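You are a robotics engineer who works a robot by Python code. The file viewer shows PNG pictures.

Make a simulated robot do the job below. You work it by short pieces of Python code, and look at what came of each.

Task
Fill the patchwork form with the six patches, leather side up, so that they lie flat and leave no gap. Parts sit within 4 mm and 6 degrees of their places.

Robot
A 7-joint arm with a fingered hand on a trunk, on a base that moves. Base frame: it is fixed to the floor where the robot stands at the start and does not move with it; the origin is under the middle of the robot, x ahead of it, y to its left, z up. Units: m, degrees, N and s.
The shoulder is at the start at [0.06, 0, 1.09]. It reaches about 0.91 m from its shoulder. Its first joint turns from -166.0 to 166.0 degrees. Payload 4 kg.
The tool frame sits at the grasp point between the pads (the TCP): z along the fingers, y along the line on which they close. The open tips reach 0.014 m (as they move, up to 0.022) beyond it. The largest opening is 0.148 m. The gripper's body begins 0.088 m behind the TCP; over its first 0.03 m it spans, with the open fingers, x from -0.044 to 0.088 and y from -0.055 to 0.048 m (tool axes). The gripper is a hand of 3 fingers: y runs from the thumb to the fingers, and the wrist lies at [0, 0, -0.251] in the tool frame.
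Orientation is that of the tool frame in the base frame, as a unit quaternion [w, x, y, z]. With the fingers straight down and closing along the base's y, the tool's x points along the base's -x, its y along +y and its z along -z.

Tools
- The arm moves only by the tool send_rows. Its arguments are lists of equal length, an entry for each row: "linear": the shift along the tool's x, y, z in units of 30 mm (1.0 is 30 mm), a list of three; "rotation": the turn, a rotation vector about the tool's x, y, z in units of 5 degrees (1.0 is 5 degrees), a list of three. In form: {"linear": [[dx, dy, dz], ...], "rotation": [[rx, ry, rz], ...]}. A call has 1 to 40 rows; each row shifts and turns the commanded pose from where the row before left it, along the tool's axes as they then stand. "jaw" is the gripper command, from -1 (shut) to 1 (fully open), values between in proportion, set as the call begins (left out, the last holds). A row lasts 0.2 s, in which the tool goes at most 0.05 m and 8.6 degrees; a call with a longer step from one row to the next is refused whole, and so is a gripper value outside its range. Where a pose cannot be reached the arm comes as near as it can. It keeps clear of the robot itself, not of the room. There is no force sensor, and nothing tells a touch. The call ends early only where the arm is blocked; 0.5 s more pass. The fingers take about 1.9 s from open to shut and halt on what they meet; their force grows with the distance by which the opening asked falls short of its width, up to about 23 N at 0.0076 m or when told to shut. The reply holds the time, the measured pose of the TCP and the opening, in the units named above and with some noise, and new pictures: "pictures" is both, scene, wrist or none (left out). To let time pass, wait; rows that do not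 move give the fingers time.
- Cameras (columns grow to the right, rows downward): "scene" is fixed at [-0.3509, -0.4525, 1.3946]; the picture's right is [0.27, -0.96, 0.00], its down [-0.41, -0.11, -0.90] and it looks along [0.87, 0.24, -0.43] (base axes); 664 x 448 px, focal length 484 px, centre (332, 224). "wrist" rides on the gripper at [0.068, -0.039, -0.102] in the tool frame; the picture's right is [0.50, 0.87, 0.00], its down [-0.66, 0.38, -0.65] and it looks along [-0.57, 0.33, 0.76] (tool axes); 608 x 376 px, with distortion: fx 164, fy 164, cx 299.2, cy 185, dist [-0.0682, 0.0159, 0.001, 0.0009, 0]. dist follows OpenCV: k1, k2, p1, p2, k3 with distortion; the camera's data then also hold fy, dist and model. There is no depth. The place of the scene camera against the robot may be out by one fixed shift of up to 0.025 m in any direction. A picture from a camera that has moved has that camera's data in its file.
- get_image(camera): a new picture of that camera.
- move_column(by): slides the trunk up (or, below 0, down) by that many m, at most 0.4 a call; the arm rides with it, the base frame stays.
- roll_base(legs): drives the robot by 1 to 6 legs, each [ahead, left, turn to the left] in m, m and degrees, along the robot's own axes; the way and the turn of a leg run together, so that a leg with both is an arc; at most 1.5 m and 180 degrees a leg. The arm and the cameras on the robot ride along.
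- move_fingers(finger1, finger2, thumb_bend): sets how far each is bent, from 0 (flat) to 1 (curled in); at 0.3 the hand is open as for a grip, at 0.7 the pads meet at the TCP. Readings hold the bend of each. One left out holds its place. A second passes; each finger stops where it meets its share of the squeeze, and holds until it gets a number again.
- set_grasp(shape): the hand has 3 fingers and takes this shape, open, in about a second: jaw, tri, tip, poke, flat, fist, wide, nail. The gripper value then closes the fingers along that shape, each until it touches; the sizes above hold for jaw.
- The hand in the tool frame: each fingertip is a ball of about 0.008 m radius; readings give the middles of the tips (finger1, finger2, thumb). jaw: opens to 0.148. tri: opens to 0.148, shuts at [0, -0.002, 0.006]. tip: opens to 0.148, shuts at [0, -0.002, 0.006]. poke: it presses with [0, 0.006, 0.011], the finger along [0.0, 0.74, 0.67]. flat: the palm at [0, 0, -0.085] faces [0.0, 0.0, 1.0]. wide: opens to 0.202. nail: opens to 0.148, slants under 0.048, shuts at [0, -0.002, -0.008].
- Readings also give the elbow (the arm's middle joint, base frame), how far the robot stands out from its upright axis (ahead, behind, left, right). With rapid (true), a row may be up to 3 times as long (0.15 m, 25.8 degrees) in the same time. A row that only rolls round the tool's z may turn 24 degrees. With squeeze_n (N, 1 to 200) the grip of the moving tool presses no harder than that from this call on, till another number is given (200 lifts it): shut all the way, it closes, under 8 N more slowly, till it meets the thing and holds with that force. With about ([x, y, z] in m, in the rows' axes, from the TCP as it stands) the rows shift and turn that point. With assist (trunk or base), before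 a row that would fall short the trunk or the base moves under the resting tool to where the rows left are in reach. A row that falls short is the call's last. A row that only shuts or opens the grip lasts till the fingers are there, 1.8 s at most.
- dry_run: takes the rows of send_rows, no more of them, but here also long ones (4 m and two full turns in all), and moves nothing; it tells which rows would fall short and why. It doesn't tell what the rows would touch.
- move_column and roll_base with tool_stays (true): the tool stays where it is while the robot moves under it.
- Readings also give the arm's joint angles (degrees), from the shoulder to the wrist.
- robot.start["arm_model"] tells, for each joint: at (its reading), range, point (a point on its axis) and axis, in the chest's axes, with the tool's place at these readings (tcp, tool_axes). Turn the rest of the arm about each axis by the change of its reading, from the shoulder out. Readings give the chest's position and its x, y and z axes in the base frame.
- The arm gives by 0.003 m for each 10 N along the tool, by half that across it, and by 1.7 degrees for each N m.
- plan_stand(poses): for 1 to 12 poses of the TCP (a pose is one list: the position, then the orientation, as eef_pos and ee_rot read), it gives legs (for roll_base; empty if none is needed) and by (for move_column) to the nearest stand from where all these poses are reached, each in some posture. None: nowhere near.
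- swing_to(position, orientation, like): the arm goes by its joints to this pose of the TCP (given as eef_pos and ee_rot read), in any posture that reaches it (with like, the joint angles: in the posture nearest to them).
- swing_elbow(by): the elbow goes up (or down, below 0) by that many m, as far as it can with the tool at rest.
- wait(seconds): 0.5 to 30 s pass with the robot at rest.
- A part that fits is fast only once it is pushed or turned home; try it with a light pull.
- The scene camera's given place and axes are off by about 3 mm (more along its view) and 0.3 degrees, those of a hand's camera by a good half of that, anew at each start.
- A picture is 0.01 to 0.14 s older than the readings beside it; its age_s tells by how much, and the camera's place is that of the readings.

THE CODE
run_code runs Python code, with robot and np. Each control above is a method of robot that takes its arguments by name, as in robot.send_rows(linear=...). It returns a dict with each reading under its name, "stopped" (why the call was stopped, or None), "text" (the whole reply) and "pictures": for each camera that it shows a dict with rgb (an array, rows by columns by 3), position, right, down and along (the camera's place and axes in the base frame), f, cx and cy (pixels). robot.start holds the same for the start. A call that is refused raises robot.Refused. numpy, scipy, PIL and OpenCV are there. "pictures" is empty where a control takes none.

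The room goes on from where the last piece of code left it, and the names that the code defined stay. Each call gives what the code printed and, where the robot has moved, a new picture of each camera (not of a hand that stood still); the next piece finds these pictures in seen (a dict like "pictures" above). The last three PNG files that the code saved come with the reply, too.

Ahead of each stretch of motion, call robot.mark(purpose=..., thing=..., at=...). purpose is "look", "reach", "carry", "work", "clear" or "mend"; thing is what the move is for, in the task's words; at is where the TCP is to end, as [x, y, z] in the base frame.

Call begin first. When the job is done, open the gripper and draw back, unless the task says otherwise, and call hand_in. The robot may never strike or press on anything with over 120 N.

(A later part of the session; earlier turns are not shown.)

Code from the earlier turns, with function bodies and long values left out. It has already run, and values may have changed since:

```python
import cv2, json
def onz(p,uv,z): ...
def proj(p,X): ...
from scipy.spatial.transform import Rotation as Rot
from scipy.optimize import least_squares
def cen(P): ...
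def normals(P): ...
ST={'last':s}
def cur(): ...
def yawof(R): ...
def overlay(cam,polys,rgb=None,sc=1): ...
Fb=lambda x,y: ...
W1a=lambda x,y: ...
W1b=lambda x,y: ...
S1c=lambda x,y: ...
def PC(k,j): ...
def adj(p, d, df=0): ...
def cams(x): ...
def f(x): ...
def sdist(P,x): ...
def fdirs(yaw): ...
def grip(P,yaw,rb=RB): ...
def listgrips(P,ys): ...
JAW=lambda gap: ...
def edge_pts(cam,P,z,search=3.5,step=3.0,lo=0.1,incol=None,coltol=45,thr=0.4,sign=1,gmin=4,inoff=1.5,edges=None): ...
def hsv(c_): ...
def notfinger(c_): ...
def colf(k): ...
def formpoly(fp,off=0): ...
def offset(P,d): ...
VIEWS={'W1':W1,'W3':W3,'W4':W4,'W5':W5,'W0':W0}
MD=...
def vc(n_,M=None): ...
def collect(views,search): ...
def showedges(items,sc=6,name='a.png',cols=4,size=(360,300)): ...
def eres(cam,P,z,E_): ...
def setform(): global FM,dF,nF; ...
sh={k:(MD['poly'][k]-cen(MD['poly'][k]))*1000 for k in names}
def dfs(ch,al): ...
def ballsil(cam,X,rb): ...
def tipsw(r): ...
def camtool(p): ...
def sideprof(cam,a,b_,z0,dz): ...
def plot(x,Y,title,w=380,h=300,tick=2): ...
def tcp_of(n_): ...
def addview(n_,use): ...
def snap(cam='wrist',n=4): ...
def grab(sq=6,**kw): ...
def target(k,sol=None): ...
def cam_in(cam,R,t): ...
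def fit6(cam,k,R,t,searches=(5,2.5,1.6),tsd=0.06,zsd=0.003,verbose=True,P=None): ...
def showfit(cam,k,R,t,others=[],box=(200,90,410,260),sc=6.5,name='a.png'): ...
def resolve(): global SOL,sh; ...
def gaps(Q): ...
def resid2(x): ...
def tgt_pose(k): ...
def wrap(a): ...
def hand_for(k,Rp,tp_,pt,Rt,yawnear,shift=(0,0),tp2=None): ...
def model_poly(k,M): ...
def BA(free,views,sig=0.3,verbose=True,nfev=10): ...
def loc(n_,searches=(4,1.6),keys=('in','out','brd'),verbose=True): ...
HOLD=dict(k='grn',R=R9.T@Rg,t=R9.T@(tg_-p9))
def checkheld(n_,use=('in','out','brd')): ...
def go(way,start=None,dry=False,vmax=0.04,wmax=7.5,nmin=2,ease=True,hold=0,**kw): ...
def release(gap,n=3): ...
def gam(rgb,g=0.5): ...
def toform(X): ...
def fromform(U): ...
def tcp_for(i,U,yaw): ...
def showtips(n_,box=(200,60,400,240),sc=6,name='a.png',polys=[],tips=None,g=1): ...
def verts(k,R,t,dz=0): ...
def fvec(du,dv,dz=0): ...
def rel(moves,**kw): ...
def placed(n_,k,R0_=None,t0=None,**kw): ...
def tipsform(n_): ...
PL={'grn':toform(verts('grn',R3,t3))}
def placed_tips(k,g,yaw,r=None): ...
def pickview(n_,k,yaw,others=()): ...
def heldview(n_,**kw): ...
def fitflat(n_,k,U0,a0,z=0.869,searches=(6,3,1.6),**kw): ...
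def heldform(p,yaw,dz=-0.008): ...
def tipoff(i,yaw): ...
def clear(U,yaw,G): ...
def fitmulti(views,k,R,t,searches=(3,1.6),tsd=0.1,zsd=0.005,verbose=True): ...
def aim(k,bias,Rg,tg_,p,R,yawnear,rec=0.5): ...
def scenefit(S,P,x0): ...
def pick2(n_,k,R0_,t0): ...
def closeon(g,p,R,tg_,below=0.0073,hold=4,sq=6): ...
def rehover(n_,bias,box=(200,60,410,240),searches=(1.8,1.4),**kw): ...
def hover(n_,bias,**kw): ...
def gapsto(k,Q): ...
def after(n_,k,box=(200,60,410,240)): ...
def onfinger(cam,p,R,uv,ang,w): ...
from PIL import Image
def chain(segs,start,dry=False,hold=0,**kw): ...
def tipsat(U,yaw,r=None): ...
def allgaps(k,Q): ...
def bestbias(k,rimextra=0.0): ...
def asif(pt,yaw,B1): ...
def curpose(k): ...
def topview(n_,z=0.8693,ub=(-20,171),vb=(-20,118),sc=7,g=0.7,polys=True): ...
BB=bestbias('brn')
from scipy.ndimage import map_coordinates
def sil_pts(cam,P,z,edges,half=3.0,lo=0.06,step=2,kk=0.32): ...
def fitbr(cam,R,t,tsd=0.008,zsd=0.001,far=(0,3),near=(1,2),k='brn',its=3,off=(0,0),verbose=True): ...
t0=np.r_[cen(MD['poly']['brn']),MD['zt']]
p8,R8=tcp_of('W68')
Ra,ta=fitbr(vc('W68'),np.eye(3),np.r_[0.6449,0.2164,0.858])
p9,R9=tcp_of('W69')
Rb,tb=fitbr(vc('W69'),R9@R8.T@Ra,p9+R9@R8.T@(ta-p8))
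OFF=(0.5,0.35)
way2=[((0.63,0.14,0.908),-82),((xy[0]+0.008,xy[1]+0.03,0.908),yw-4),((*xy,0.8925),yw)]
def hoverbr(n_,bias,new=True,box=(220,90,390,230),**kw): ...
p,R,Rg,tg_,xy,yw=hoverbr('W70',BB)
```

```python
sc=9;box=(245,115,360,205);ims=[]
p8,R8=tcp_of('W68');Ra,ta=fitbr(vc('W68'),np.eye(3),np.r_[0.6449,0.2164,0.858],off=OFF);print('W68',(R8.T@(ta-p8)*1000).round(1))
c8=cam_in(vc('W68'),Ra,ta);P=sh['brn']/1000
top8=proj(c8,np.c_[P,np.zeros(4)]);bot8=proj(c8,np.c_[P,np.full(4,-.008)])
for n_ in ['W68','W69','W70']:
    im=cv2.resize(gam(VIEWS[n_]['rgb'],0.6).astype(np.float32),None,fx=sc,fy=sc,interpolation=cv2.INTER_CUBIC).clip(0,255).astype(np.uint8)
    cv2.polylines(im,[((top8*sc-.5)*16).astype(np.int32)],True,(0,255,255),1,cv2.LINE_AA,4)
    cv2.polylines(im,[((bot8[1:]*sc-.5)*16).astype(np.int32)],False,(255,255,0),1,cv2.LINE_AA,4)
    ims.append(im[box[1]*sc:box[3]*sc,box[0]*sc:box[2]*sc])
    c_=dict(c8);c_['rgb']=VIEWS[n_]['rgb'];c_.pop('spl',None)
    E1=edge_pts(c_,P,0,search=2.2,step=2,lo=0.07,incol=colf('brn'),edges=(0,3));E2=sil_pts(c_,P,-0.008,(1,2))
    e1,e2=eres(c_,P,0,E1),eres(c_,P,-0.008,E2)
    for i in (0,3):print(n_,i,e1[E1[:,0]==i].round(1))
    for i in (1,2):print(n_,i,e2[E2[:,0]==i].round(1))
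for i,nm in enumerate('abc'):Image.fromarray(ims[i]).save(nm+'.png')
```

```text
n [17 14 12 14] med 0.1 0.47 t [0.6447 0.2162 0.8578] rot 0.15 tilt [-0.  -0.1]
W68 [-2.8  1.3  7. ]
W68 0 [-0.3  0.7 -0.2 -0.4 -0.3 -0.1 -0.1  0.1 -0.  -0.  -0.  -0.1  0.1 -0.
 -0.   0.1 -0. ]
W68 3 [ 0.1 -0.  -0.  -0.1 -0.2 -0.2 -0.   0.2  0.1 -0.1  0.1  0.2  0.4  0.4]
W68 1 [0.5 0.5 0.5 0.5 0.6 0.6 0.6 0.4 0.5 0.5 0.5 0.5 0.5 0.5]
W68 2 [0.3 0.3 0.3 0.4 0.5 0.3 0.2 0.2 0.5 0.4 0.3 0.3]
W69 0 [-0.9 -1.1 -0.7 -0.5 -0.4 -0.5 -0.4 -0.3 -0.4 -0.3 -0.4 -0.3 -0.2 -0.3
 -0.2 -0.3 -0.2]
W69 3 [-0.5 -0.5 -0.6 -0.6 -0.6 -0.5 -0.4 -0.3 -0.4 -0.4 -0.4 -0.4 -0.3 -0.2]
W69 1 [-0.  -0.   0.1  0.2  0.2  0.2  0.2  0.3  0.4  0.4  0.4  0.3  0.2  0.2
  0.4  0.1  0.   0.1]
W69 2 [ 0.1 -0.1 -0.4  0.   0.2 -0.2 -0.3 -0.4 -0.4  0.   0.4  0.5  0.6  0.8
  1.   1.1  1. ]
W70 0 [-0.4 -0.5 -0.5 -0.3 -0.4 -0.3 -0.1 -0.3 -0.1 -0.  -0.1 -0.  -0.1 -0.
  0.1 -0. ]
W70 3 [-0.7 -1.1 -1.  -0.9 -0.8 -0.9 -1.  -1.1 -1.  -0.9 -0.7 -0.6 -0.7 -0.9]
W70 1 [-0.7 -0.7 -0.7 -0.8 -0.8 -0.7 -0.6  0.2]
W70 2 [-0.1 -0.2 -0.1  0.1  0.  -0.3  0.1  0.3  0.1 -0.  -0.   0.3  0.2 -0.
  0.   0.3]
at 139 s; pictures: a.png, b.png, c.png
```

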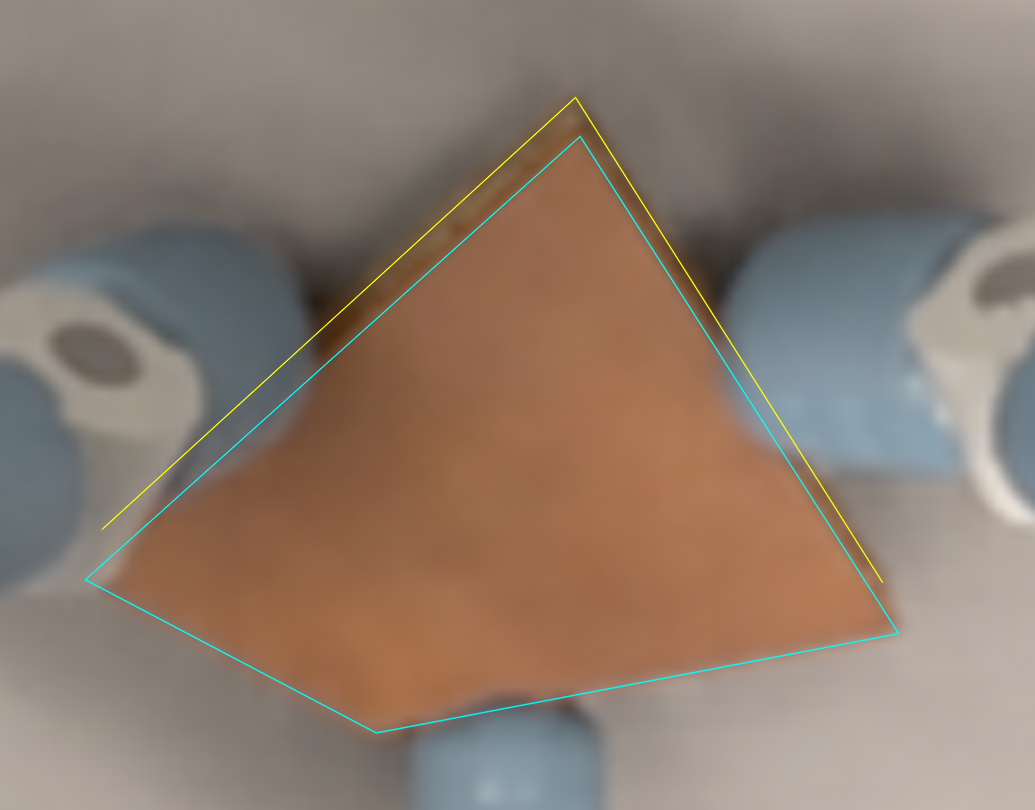

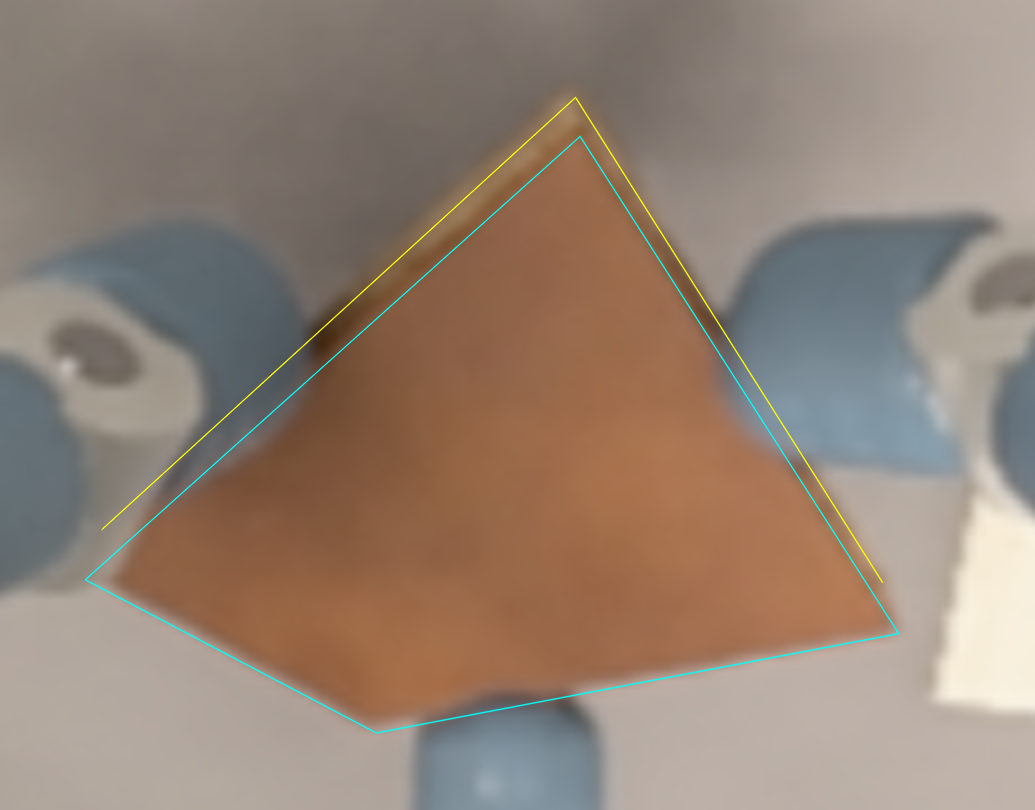

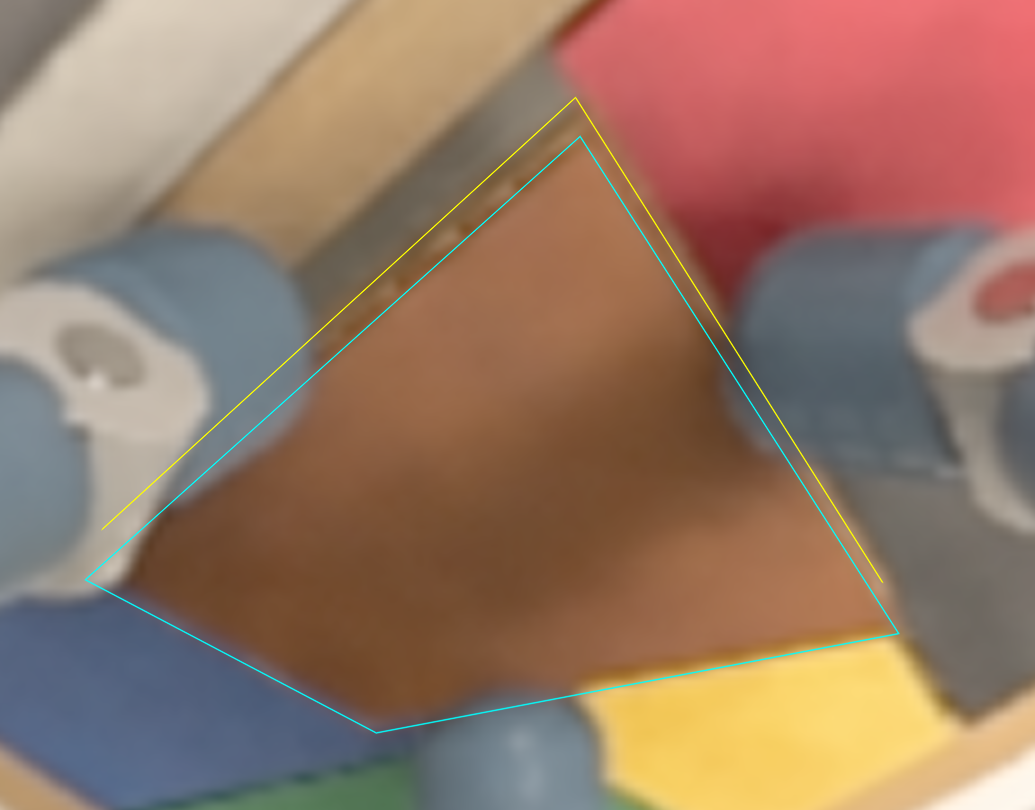

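```python
EDG={'red':0,'blk':2,'yel':3,'blu':3}
for k,i in EDG.items():
    P=fromform(PL[k]);nn=normals(P);a,b=P[i],P[(i+1)%len(P)]
    print(k,PL[k][i].round(1),PL[k][(i+1)%len(P)].round(1))
    for n_ in ['W43','W44','W49','W50','W52','W53','W58','W59','W60','W62','W63','W64','W70']:
        if k=='red' and int(n_[1:])<53 or k=='blk' and int(n_[1:])<63:continue
        cam=vc(n_);E_=edge_pts(cam,P,0.8693,search=2,step=2,lo=0.06,incol=colf(k),edges=[i])
        if len(E_)<4:continue
        X=onz(cam,E_[:,1:],0.8693)[:,:2];d=(X-a)@nn[i]*1000;t=(X-a)@(b-a)/np.sum((b-a)**2)
        v=cam['position']-np.r_[(a+b)/2,0.8693]
        print('   ',n_,len(E_),'t %.2f-%.2f'%(t.min(),t.max()),'out mm first half %.2f second %.2f'%(np.median(d[t<=np.median(t)]),np.median(d[t>=np.median(t)])),'view slope %.2f'%(v[:2]@nn[i]/v[2]))
```

```text
red [41.6  0.6] [48.1 38.3]
    W53 21 t 0.06-0.94 out mm first half 0.49 second 0.50 view slope 0.46
    W58 7 t 0.59-0.94 out mm first half -0.25 second -0.32 view slope -0.83
    W59 14 t 0.23-0.94 out mm first half -0.26 second -0.26 view slope -0.87
    W60 15 t 0.17-0.94 out mm first half 0.26 second 0.13 view slope -0.86
    W62 16 t 0.10-0.94 out mm first half 0.38 second 0.77 view slope -0.86
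    W63 17 t 0.05-0.94 out mm first half 0.13 second 0.13 view slope -0.87
    W64 12 t 0.06-0.94 out mm first half 0.08 second 0.16 view slope -0.77
    W70 15 t 0.06-0.79 out mm first half 0.32 second 0.17 view slope -0.15
blk [48.4 40.6] [57.9 96.8]
    W63 17 t 0.06-0.80 out mm first half 1.53 second 0.89 view slope -0.87
    W64 9 t 0.06-0.94 out mm first half 1.39 second 1.39 view slope -0.77
    W70 11 t 0.16-0.64 out mm first half 0.49 second 0.59 view slope -0.15
yel [54.1 62.1] [102.3  36.5]
    W43 7 t 0.06-0.32 out mm first half -0.13 second 0.00 view slope 0.89
    W44 9 t 0.20-0.57 out mm first half -0.14 second 0.00 view slope 0.80
    W49 30 t 0.06-0.94 out mm first half 0.14 second 0.37 view slope 0.17
    W50 30 t 0.06-0.94 out mm first half 0.07 second 0.30 view slope 0.17
    W52 27 t 0.15-0.94 out mm first half 0.13 second 0.30 view slope 0.16
    W53 23 t 0.27-0.94 out mm first half 0.00 second 0.20 view slope 0.40
    W58 6 t 0.56-0.87 out mm first half 0.47 second 0.36 view slope 0.25
    W59 7 t 0.50-0.87 out mm first half 0.57 second 0.58 view slope 0.25
    W60 5 t 0.62-0.87 out mm first half 0.59 second 0.59 view slope 0.26
    W62 5 t 0.63-0.88 out mm first half -0.23 second -0.12 view slope 0.26
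    W63 8 t 0.06-0.88 out mm first half 0.15 second 0.12 view slope 0.26
    W64 12 t 0.06-0.87 out mm first half -0.69 second -0.40 view slope 0.09
blu [99.5 57.9] [107.8   1.6]
    W43 18 t 0.26-0.94 out mm first half -0.82 second -0.80 view slope 1.17
    W44 13 t 0.38-0.94 out mm first half -1.01 second -1.15 view slope 1.00
    W49 28 t 0.06-0.94 out mm first half -0.73 second -0.05 view slope 0.02
    W50 29 t 0.06-0.94 out mm first half -0.81 second -0.13 view slope 0.02
    W52 29 t 0.06-0.94 out mm first half -0.67 second -0.05 view slope 0.02
    W53 17 t 0.06-0.76 out mm first half -0.64 second -0.65 view slope 0.13
    W58 14 t 0.25-0.90 out mm first half 0.36 second -1.11 view slope 1.15
    W59 15 t 0.20-0.90 out mm first half 0.45 second -0.93 view slope 1.20
    W60 14 t 0.25-0.90 out mm first half 0.36 second -0.93 view slope 1.20
    W62 14 t 0.26-0.90 out mm first half -0.74 second -0.93 view slope 1.20
    W63 15 t 0.21-0.90 out mm first half -0.82 second -0.94 view slope 1.21
    W64 7 t 0.06-0.45 out mm first half -0.58 second -0.59 view slope 0.98
at 139 s; pictures: none, as the robot has not moved
```

```python
PL['red']=PL['red']+[0.3,0];PL['blk']=PL['blk']+[0.5,0];PL['yel']=PL['yel']+[-0.1,-0.15];PL['blu']=PL['blu']+[0.65,0.1]
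BB=bestbias('brn')
p,R,Rg,tg_,xy,yw=hoverbr('W70',BB,new=False,zsd=0.0006)
HOLD['R'],HOLD['t']=R.T@Rg,R.T@(tg_-p)
r=go([((*xy,0.8885),yw)],start=(p,R),vmax=0.004,nmin=2,ease=False,hold=1)
p,R,Rg,tg_,xy,yw=hoverbr('W71',BB,zsd=0.0007)
```

```text
brn bias [ 0.08  0.44 -0.2 ] {'blu': 1.6, 'yel': 1.1, 'red': 1.6, 'blk': 1.4, 'front': 1.1} [[101.3, 35.1], [53.8, 60.8], [43.6, 1.1], [106.8, 1.6]]
n [18  9 17 13] med 0.09 0.34 t [ 0.5157 -0.402   0.8867] rot 106.20 tilt [ 0.1 -0.8]
in tool [-3.9  1.4  8.8] was [-3.3  1.4  8. ] turned [ 0.6  0.2 -1.5]
correction (u,v) mm [ 1.5 -0.6] deg 1.4 underside [878.3 878.8 879.2 878.4] [[100.1, 34.9], [53.2, 61.8], [41.5, 2.4], [104.7, 1.3]] {'blu': 3.5, 'yel': 0.6, 'red': -0.7, 'blk': 0.1, 'front': 1.3}
t 139.5 stopped None pos [ 0.5144 -0.3991  0.8886] yaw 12.02 tilt [-0.   -0.73] gap 0.0438 bend [0.58, 0.57, 0.59] 
  q [-7.8, 29.0, -32.1, 134.5, 36.9, 24.5, -78.7] elbow [0.4281, -0.2542, 1.4186] base [0.1848, -0.2094, -11.7] chest [0.1835, -0.2102, 1.1404]
  err mm [1.6 0.7 0.1] 3 rows [[0.0251, 0.0166, 0.0057], [-0.0274, 0.0166, 0.0061], [0.0002, -0.0278, 0.0063]]
W71 dv [-0.7  0.7  1.8  3.4 -0.2  2.3] cost 17.3 n 222 tcp [ 0.5146 -0.4003  0.8884] yaw 11.84
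n [17  9 16 14] med 0.1 0.4 t [ 0.5171 -0.4043  0.8792] rot 109.19 tilt [ 0.1 -0.3]
in tool [-4.3  1.6  9.2] was [-3.9  1.4  8.8] turned [0.6 0.3 0.3]
correction (u,v) mm [-0.7 -2. ] deg -1.5 underside [871.  871.2 871.4 871.1] [[101.7, 37.9], [53.5, 62.3], [44.9, 2.4], [108.1, 4.6]] {'blu': -0.1, 'yel': -1.2, 'red': 1.7, 'blk': 0.9, 'front': 2.4}
at 140 s; pictures: scene, wrist, a.png
```

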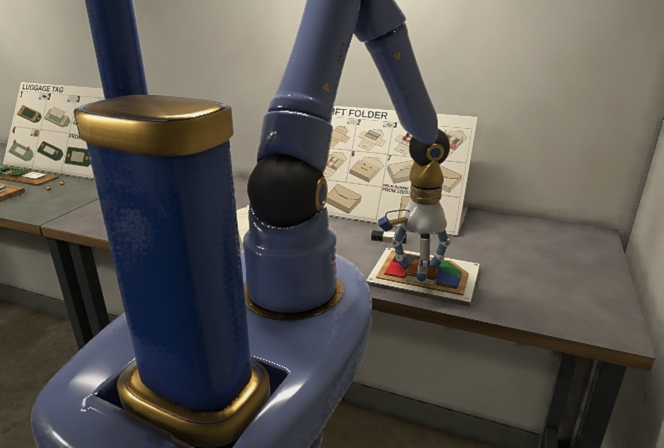

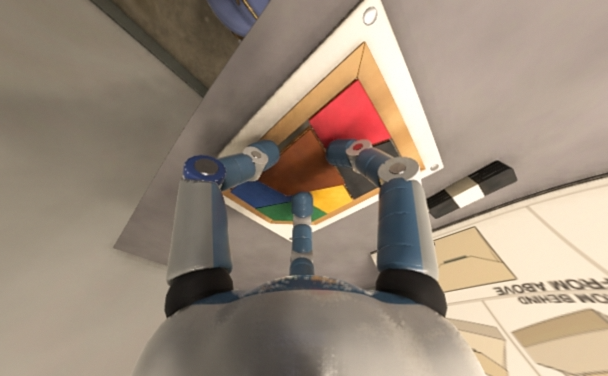

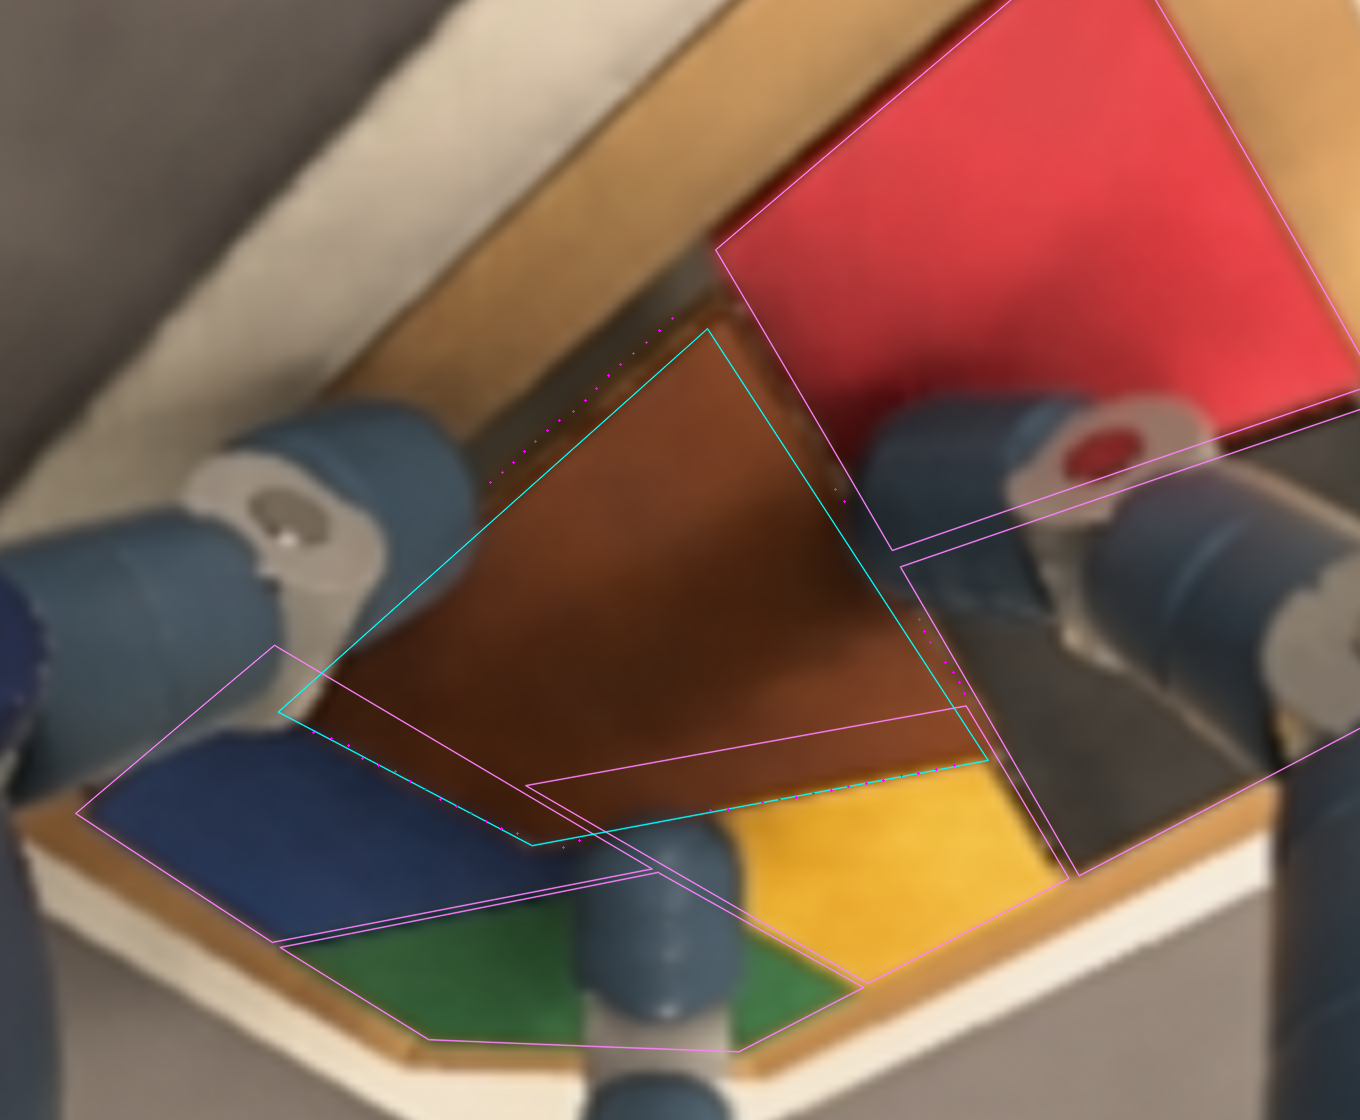

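```python
def sil_red(cam,P,z,i,half=3.0,step=2):
    I=np.asarray(cam['rgb'],float);S_=0.55*I[...,0]-I[...,1];nn=normals(P);out=[]
    a,b_=P[i],P[(i+1)%len(P)];L=np.linalg.norm(np.diff(proj(cam,np.array([[*a,z],[*b_,z]])),axis=0))
    for t in np.linspace(0.06,0.94,int(L/step)):
        x=np.r_[a+(b_-a)*t,z];u,u2,u3=proj(cam,[x,x+np.r_[(b_-a)*0.01,0],x+np.r_[nn[i]*0.001,0]])
        tg=(u2-u)/np.linalg.norm(u2-u);nr=np.array([tg[1],-tg[0]]);nr*=np.sign(nr@(u3-u))
        ss=np.arange(-half,half+.01,0.1);G=u[None,None]+ss[:,None,None]*nr+np.linspace(-1,1,3)[None,:,None]*tg-0.5
        s=map_coordinates(S_,[G[...,1],G[...,0]],order=1).mean(1);si,so=s[:8].mean(),s[-8:].mean()
        if so-si<18:continue
        j=np.argmax(s>(si+so)/2);out.append((i,*(u+ss[j]*nr)))
    return np.array(out).reshape(-1,3)
sc=11;box=(250,120,355,200);ims=[];P=sh['brn']/1000
for n_ in ['W70','W71']:
    im=cv2.resize(gam(VIEWS[n_]['rgb'],0.55).astype(np.float32),None,fx=sc,fy=sc,interpolation=cv2.INTER_CUBIC).clip(0,255).astype(np.uint8)
    for q in list(top8)+list(bot8[1:]):cv2.circle(im,tuple((q*sc).astype(int)),2,(0,255,255),-1)
    ims.append(im[box[1]*sc:box[3]*sc,box[0]*sc:box[2]*sc])
    c_=dict(c8);c_['rgb']=VIEWS[n_]['rgb'];c_.pop('spl',None)
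    E1=edge_pts(c_,P,0,search=2.2,step=2,lo=0.07,incol=colf('brn'),edges=(0,3));E2=sil_pts(c_,P,-0.008,(1,2));E3=edge_pts(c_,P,0,search=2.2,step=2,lo=0.07,incol=colf('brn'),edges=(1,2),thr=0.25,gmin=3)
    e1,e2,e3=eres(c_,P,0,E1),eres(c_,P,-0.008,E2),eres(c_,P,0,E3)
    for i in (0,3):print(n_,i,e1[E1[:,0]==i].round(1))
    for i in (1,2):print(n_,i,'bot',e2[E2[:,0]==i].round(1),'\n   top',e3[E3[:,0]==i].round(1))
Image.fromarray(ims[0]).save('a.png');Image.fromarray(ims[1]).save('b.png')
SS=snap('scene',n=8);Image.fromarray(gam(SS['rgb'],0.7).clip(0,255).astype(np.uint8)[225:310,365:485]).resize((1440,1020),Image.BICUBIC).save('c.png')
```

```text
W70 0 [-0.4 -0.5 -0.5 -0.3 -0.4 -0.3 -0.1 -0.3 -0.1 -0.  -0.1 -0.  -0.1 -0.
  0.1 -0. ]
W70 3 [-0.7 -1.1 -1.  -0.9 -0.8 -0.9 -1.  -1.1 -1.  -0.9 -0.7 -0.6 -0.7 -0.9]
W70 1 bot [-0.7 -0.7 -0.7 -0.8 -0.8 -0.7 -0.6  0.2] 
   top [-0.1  0.1  0.2  0.3  0.3  0.3  0.3  0.3  0.4  0.4  0.3 -1.3 -1.9 -1.8
 -0.7 -0.9 -0.7 -0.3 -0.2  0.1  0.2  0.2  0.1  0.4]
W70 2 bot [-0.1 -0.2 -0.1  0.1  0.  -0.3  0.1  0.3  0.1 -0.  -0.   0.3  0.2 -0.
  0.   0.3] 
   top [-0.9 -0.9 -0.9 -0.6 -0.6 -0.8 -0.5 -0.2 -0.3 -0.3 -0.1 -0.1 -0.2 -0.
 -1.1 -0.6  0.6 -0.1 -0.5 -1.3 -2. ]
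W71 0 [ 0.1 -0.8 -0.7 -0.5 -0.6 -0.7 -0.5 -0.6 -0.6 -0.6 -0.7 -0.6 -0.7 -0.6
 -0.7 -0.7 -0.7]
W71 3 [-0.3 -0.6 -0.9 -0.3 -0.6 -0.8 -0.6 -0.4 -0.3 -0.5 -0.6 -0.6 -0.8 -1.1]
W71 1 bot [-0.1  0.2  0.3  0.  -0.3 -0.5 -0.4 -0.1 -0.4] 
   top [ 1.4 -2.  -1.8 -2.1  1.   0.8 -0.7  1.3  0.7 -1.2 -1.5 -1.9 -1.5  0.5
 -0.7 -0.8 -0.1  0.3  0.3  0.3  0.8  0.7  0.7  0.7]
W71 2 bot [0.2 0.4 0.3 0.3 0.4 0.4 0.3 0.2 0.1 0.1 0.4 0.4 0.4 0.3 0.3 0.4 0.5] 
   top [-0.5 -0.4 -0.4 -0.5 -0.3 -0.2 -0.  -0.2 -0.2 -0.1 -0.1 -0.1 -0.2 -0.1
 -1.  -1.5 -1.1 -0.6  0.2 -0.3 -0.9 -1.6 -2. ]
at 140 s; pictures: a.png, b.png, c.png
```

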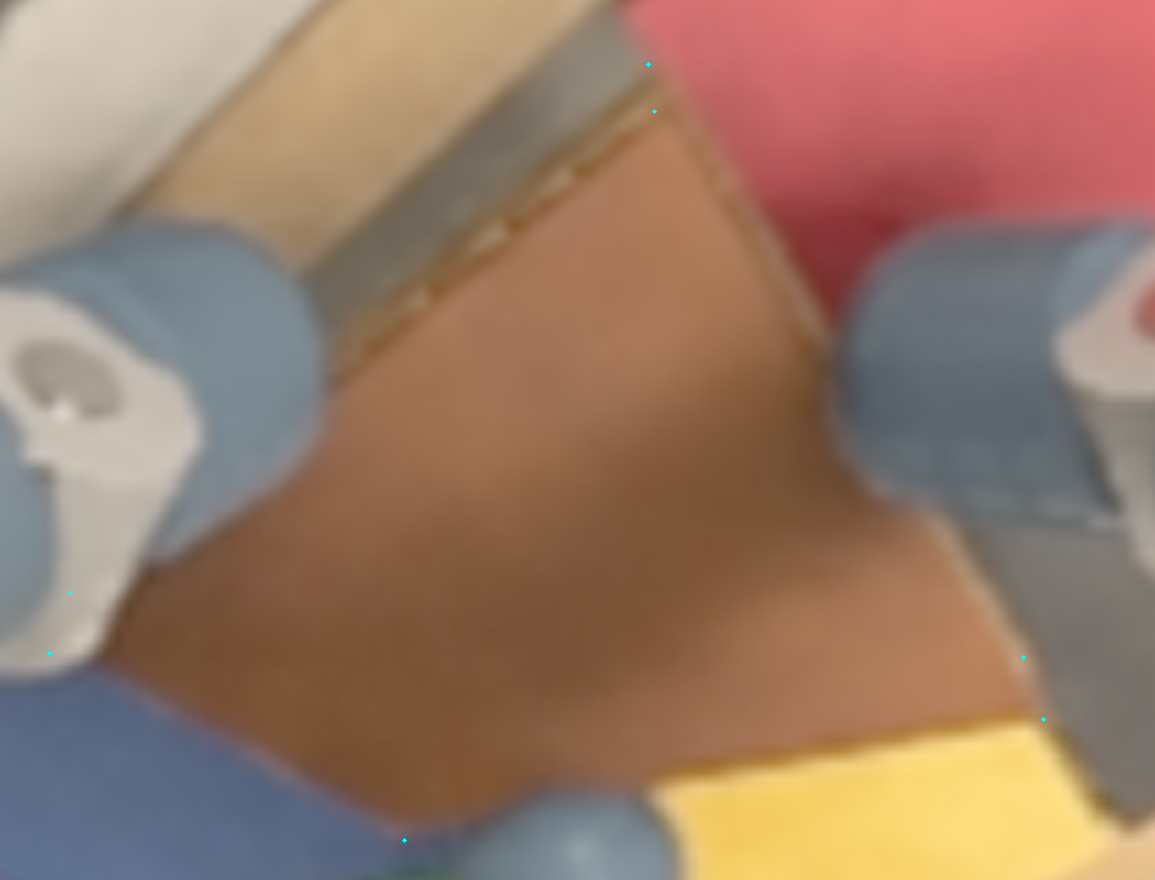

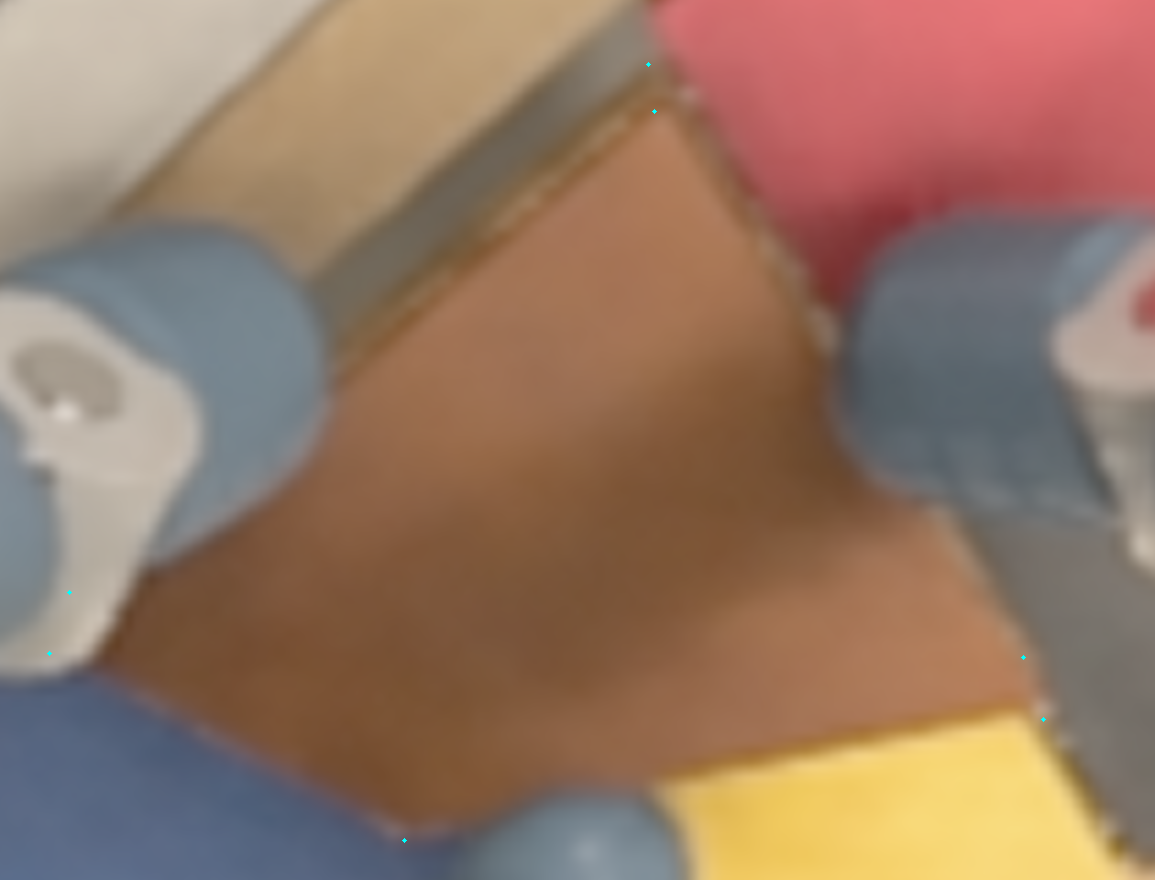

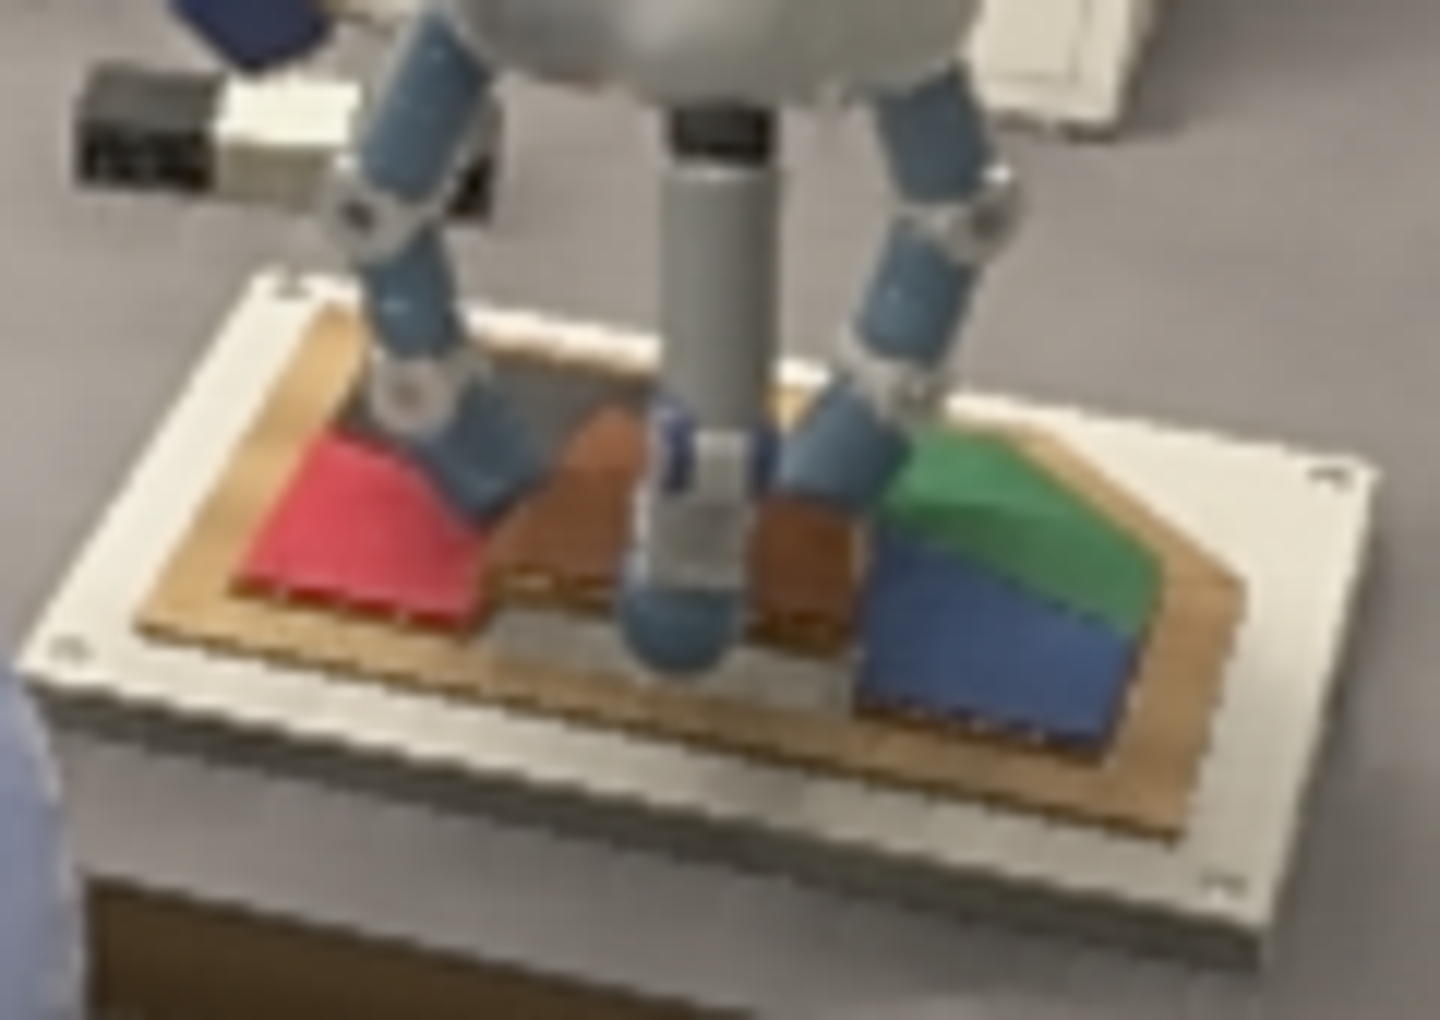

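```python
HOLD['R'],HOLD['t']=R.T@Rg,R.T@(tg_-p)
r=go([(p+fvec(-0.45,-1.7,-0.5),yawof(R)-1.3)],start=(p,R),vmax=0.004,nmin=1,ease=False,hold=1)
p,R,Rg,tg_,xy,yw=hoverbr('W72',BB,zsd=0.0007)
```

```text
t 140.1 stopped None pos [ 0.513  -0.3991  0.8888] yaw 10.71 tilt [-0.15 -0.18] gap 0.0438 bend [0.58, 0.57, 0.59] 
  q [-7.4, 29.1, -32.2, 134.4, 37.2, 25.0, -78.2] elbow [0.4303, -0.2545, 1.4201] base [0.1848, -0.2094, -11.7] chest [0.1834, -0.2102, 1.1403]
  err mm [0.  0.6 0.9] 2 rows [[0.0251, 0.0166, 0.0057], [-0.0274, 0.0166, 0.0061], [0.0002, -0.0278, 0.0063]]
W72 dv [-1.5  0.4  1.   2.2  1.6 -0.6] cost 14.7 n 220 tcp [ 0.5127 -0.4006  0.8884] yaw 10.85
n [17 10 15 14] med 0.11 0.41 t [ 0.5152 -0.4045  0.8793] rot 108.05 tilt [ 0.5 -0.6]
in tool [-4.3  1.8  9.2] was [-4.3  1.6  9.2] turned [0.4 0.6 0.2]
correction (u,v) mm [-1.1 -0.3] deg -0.4 underside [870.9 871.1 871.8 871.2] [[102.3, 35.5], [54.6, 60.9], [44.8, 1.2], [108.0, 2.1]] {'blu': 0.4, 'yel': 0.7, 'red': 2.5, 'blk': 2.2, 'front': 1.2}
at 140 s; pictures: scene, wrist, a.png
```

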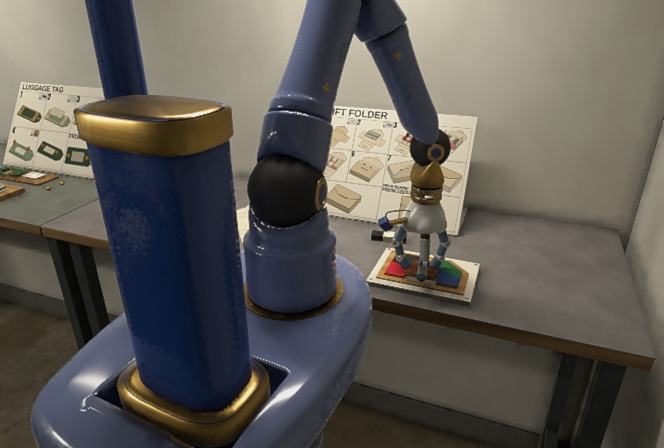

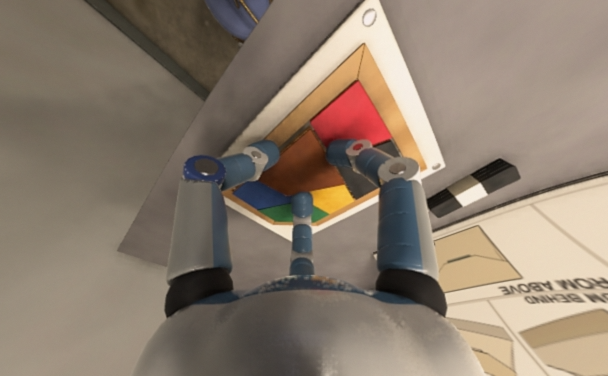

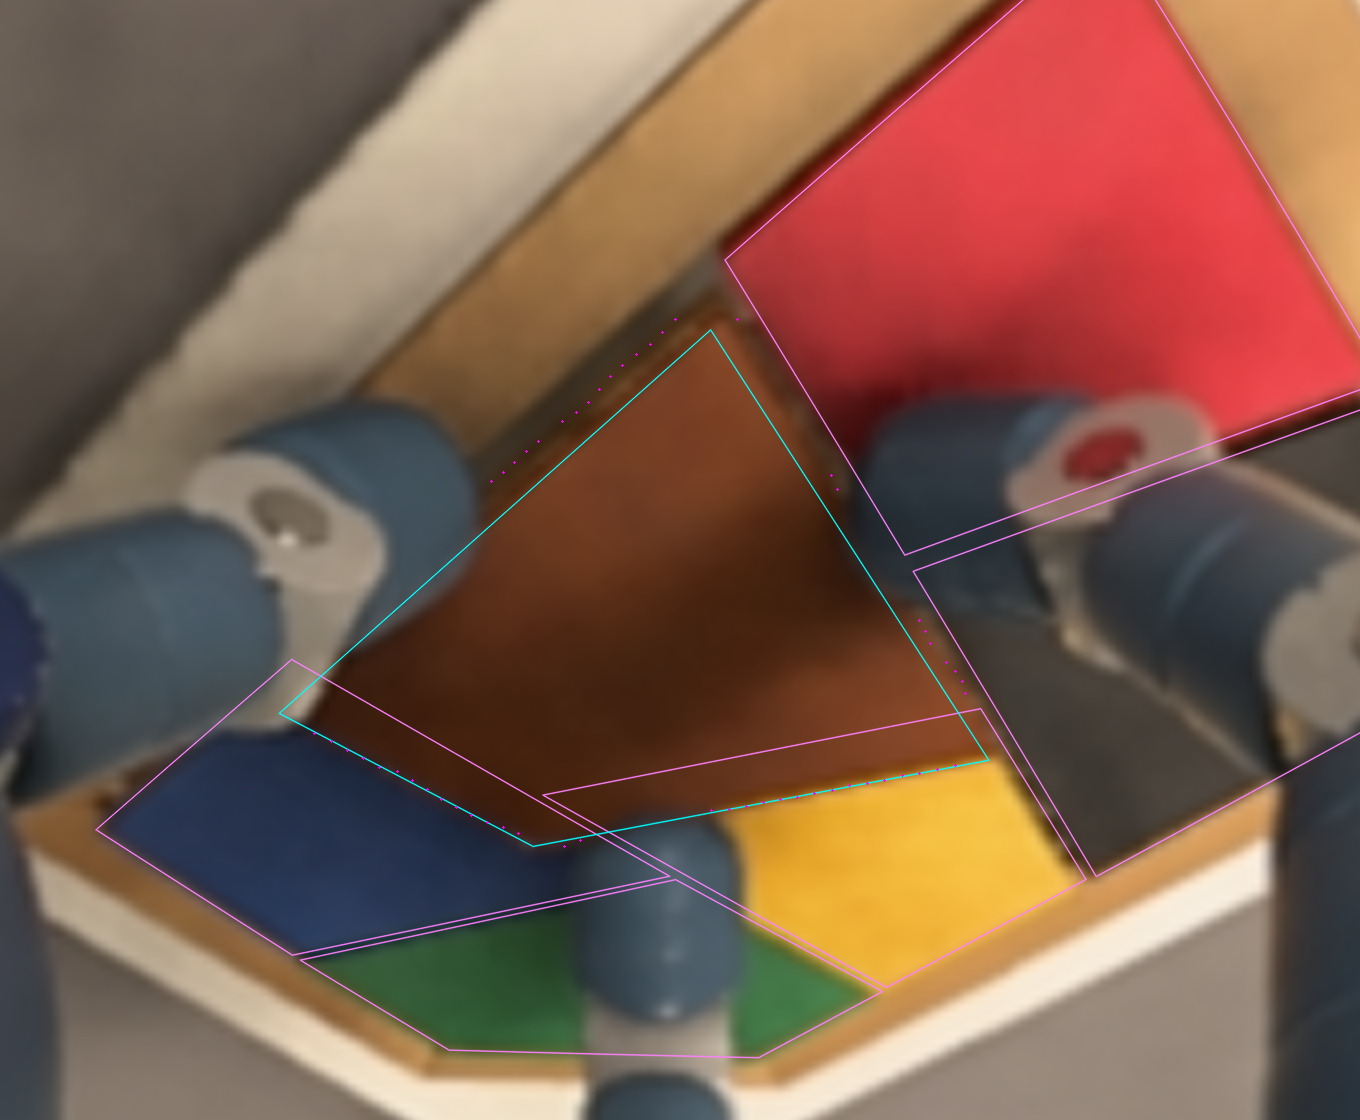

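```python
r=go([(p+fvec(-0.95,-0.1,-1.3),yawof(R)-0.3)],start=(p,R),vmax=0.004,nmin=1,ease=False,hold=1)
p,R,Rg,tg_,xy,yw=hoverbr('W73',BB,zsd=0.0007)
```

```text
t 140.6 stopped None pos [ 0.5139 -0.3987  0.8874] yaw 10.23 tilt [ 0.34 -0.13] gap 0.0438 bend [0.58, 0.57, 0.59] 
  q [-6.7, 29.0, -31.4, 134.8, 38.2, 24.4, -78.7] elbow [0.4296, -0.2567, 1.4219] base [0.1848, -0.2094, -11.7] chest [0.1834, -0.2103, 1.1403]
  err mm [1.2 1.  0.3] 2 rows [[0.0251, 0.0166, 0.0057], [-0.0274, 0.0166, 0.0061], [0.0002, -0.0278, 0.0063]]
W73 dv [-0.3  1.   0.5  3.   0.1 -1.9] cost 16.7 n 226 tcp [ 0.5131 -0.4     0.8868] yaw 10.21
n [17  9 14 14] med 0.11 0.4 t [ 0.5156 -0.404   0.8775] rot 107.35 tilt [ 0.1 -0.8]
in tool [-4.4  1.7  9.3] was [-4.3  1.6  9.2] turned [0.5 0.5 0.1]
correction (u,v) mm [-0.6 -0.6] deg 0.3 underside [869.  869.6 869.9 869.1] [[101.9, 35.6], [54.5, 61.5], [44.0, 1.9], [107.2, 2.1]] {'blu': 1.2, 'yel': 0.2, 'red': 1.8, 'blk': 1.9, 'front': 1.9}
at 141 s; pictures: scene, wrist, a.png
```

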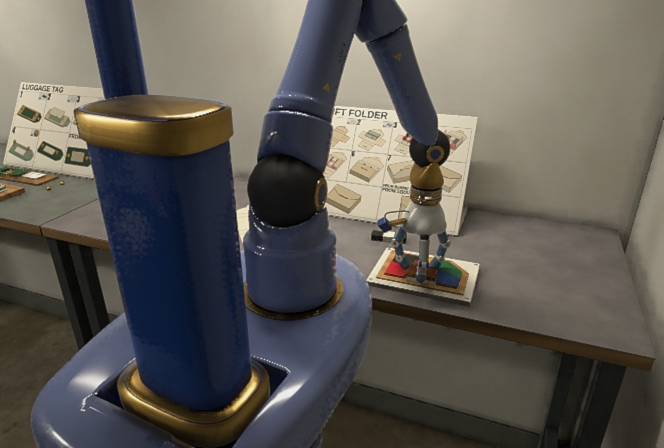

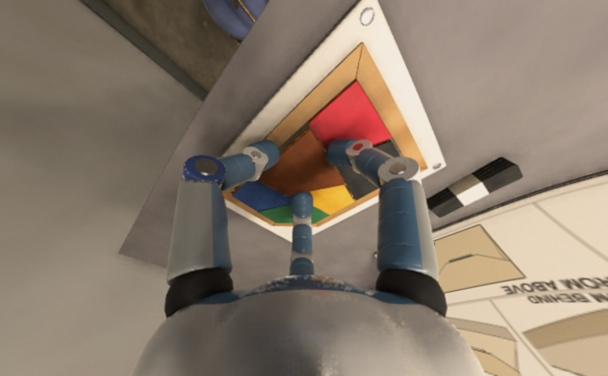

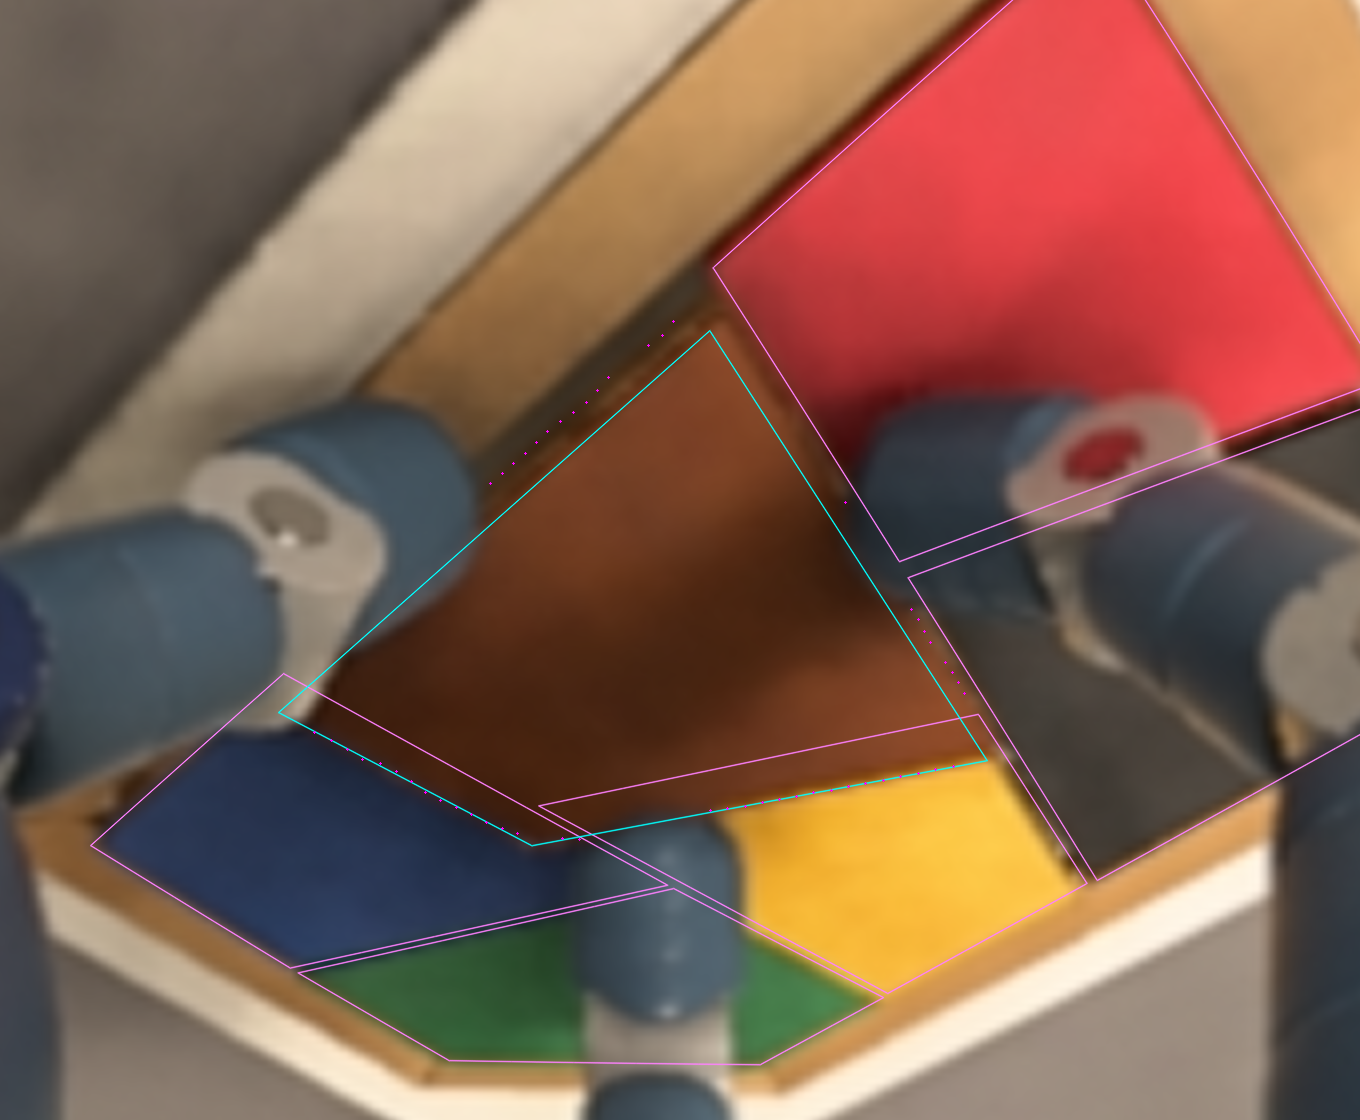

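```python
r=go([(p+fvec(-0.4,-0.75,-1.0),yawof(R)+0.1)],start=(p,R),vmax=0.004,nmin=1,ease=False,hold=1)
p,R,Rg,tg_,xy,yw=hoverbr('W74',BB,zsd=0.0007)
```

```text
t 141.1 stopped None pos [ 0.5137 -0.398   0.8861] yaw 10.23 tilt [0.32 0.03] gap 0.044 bend [0.58, 0.57, 0.59] 
  q [-6.4, 29.1, -31.1, 134.8, 38.4, 24.3, -78.9] elbow [0.4296, -0.2567, 1.4219] base [0.1848, -0.2094, -11.7] chest [0.1834, -0.2102, 1.1404]
  err mm [1.3 1.5 0.3] 2 rows [[0.0251, 0.0166, 0.0057], [-0.0274, 0.0166, 0.0061], [0.0002, -0.0278, 0.0063]]
W74 dv [-0.7  1.7  1.9  2.8  0.4  0.8] cost 18.4 n 226 tcp [ 0.5131 -0.3993  0.8862] yaw 10.11
n [17 11 16 14] med 0.1 0.39 t [ 0.5156 -0.4034  0.8768] rot 107.26 tilt [-0.2 -0.7]
in tool [-4.6  1.7  9.4] was [-4.3  1.6  9.2] turned [0.5 0.4 0.1]
correction (u,v) mm [-0.  -0.6] deg 0.4 underside [868.5 869.1 869.2 868.4] [[101.3, 35.5], [54.0, 61.5], [43.4, 2.0], [106.6, 2.0]] {'blu': 1.8, 'yel': 0.4, 'red': 1.2, 'blk': 1.3, 'front': 2.0}
at 141 s; pictures: scene, wrist, a.png
```

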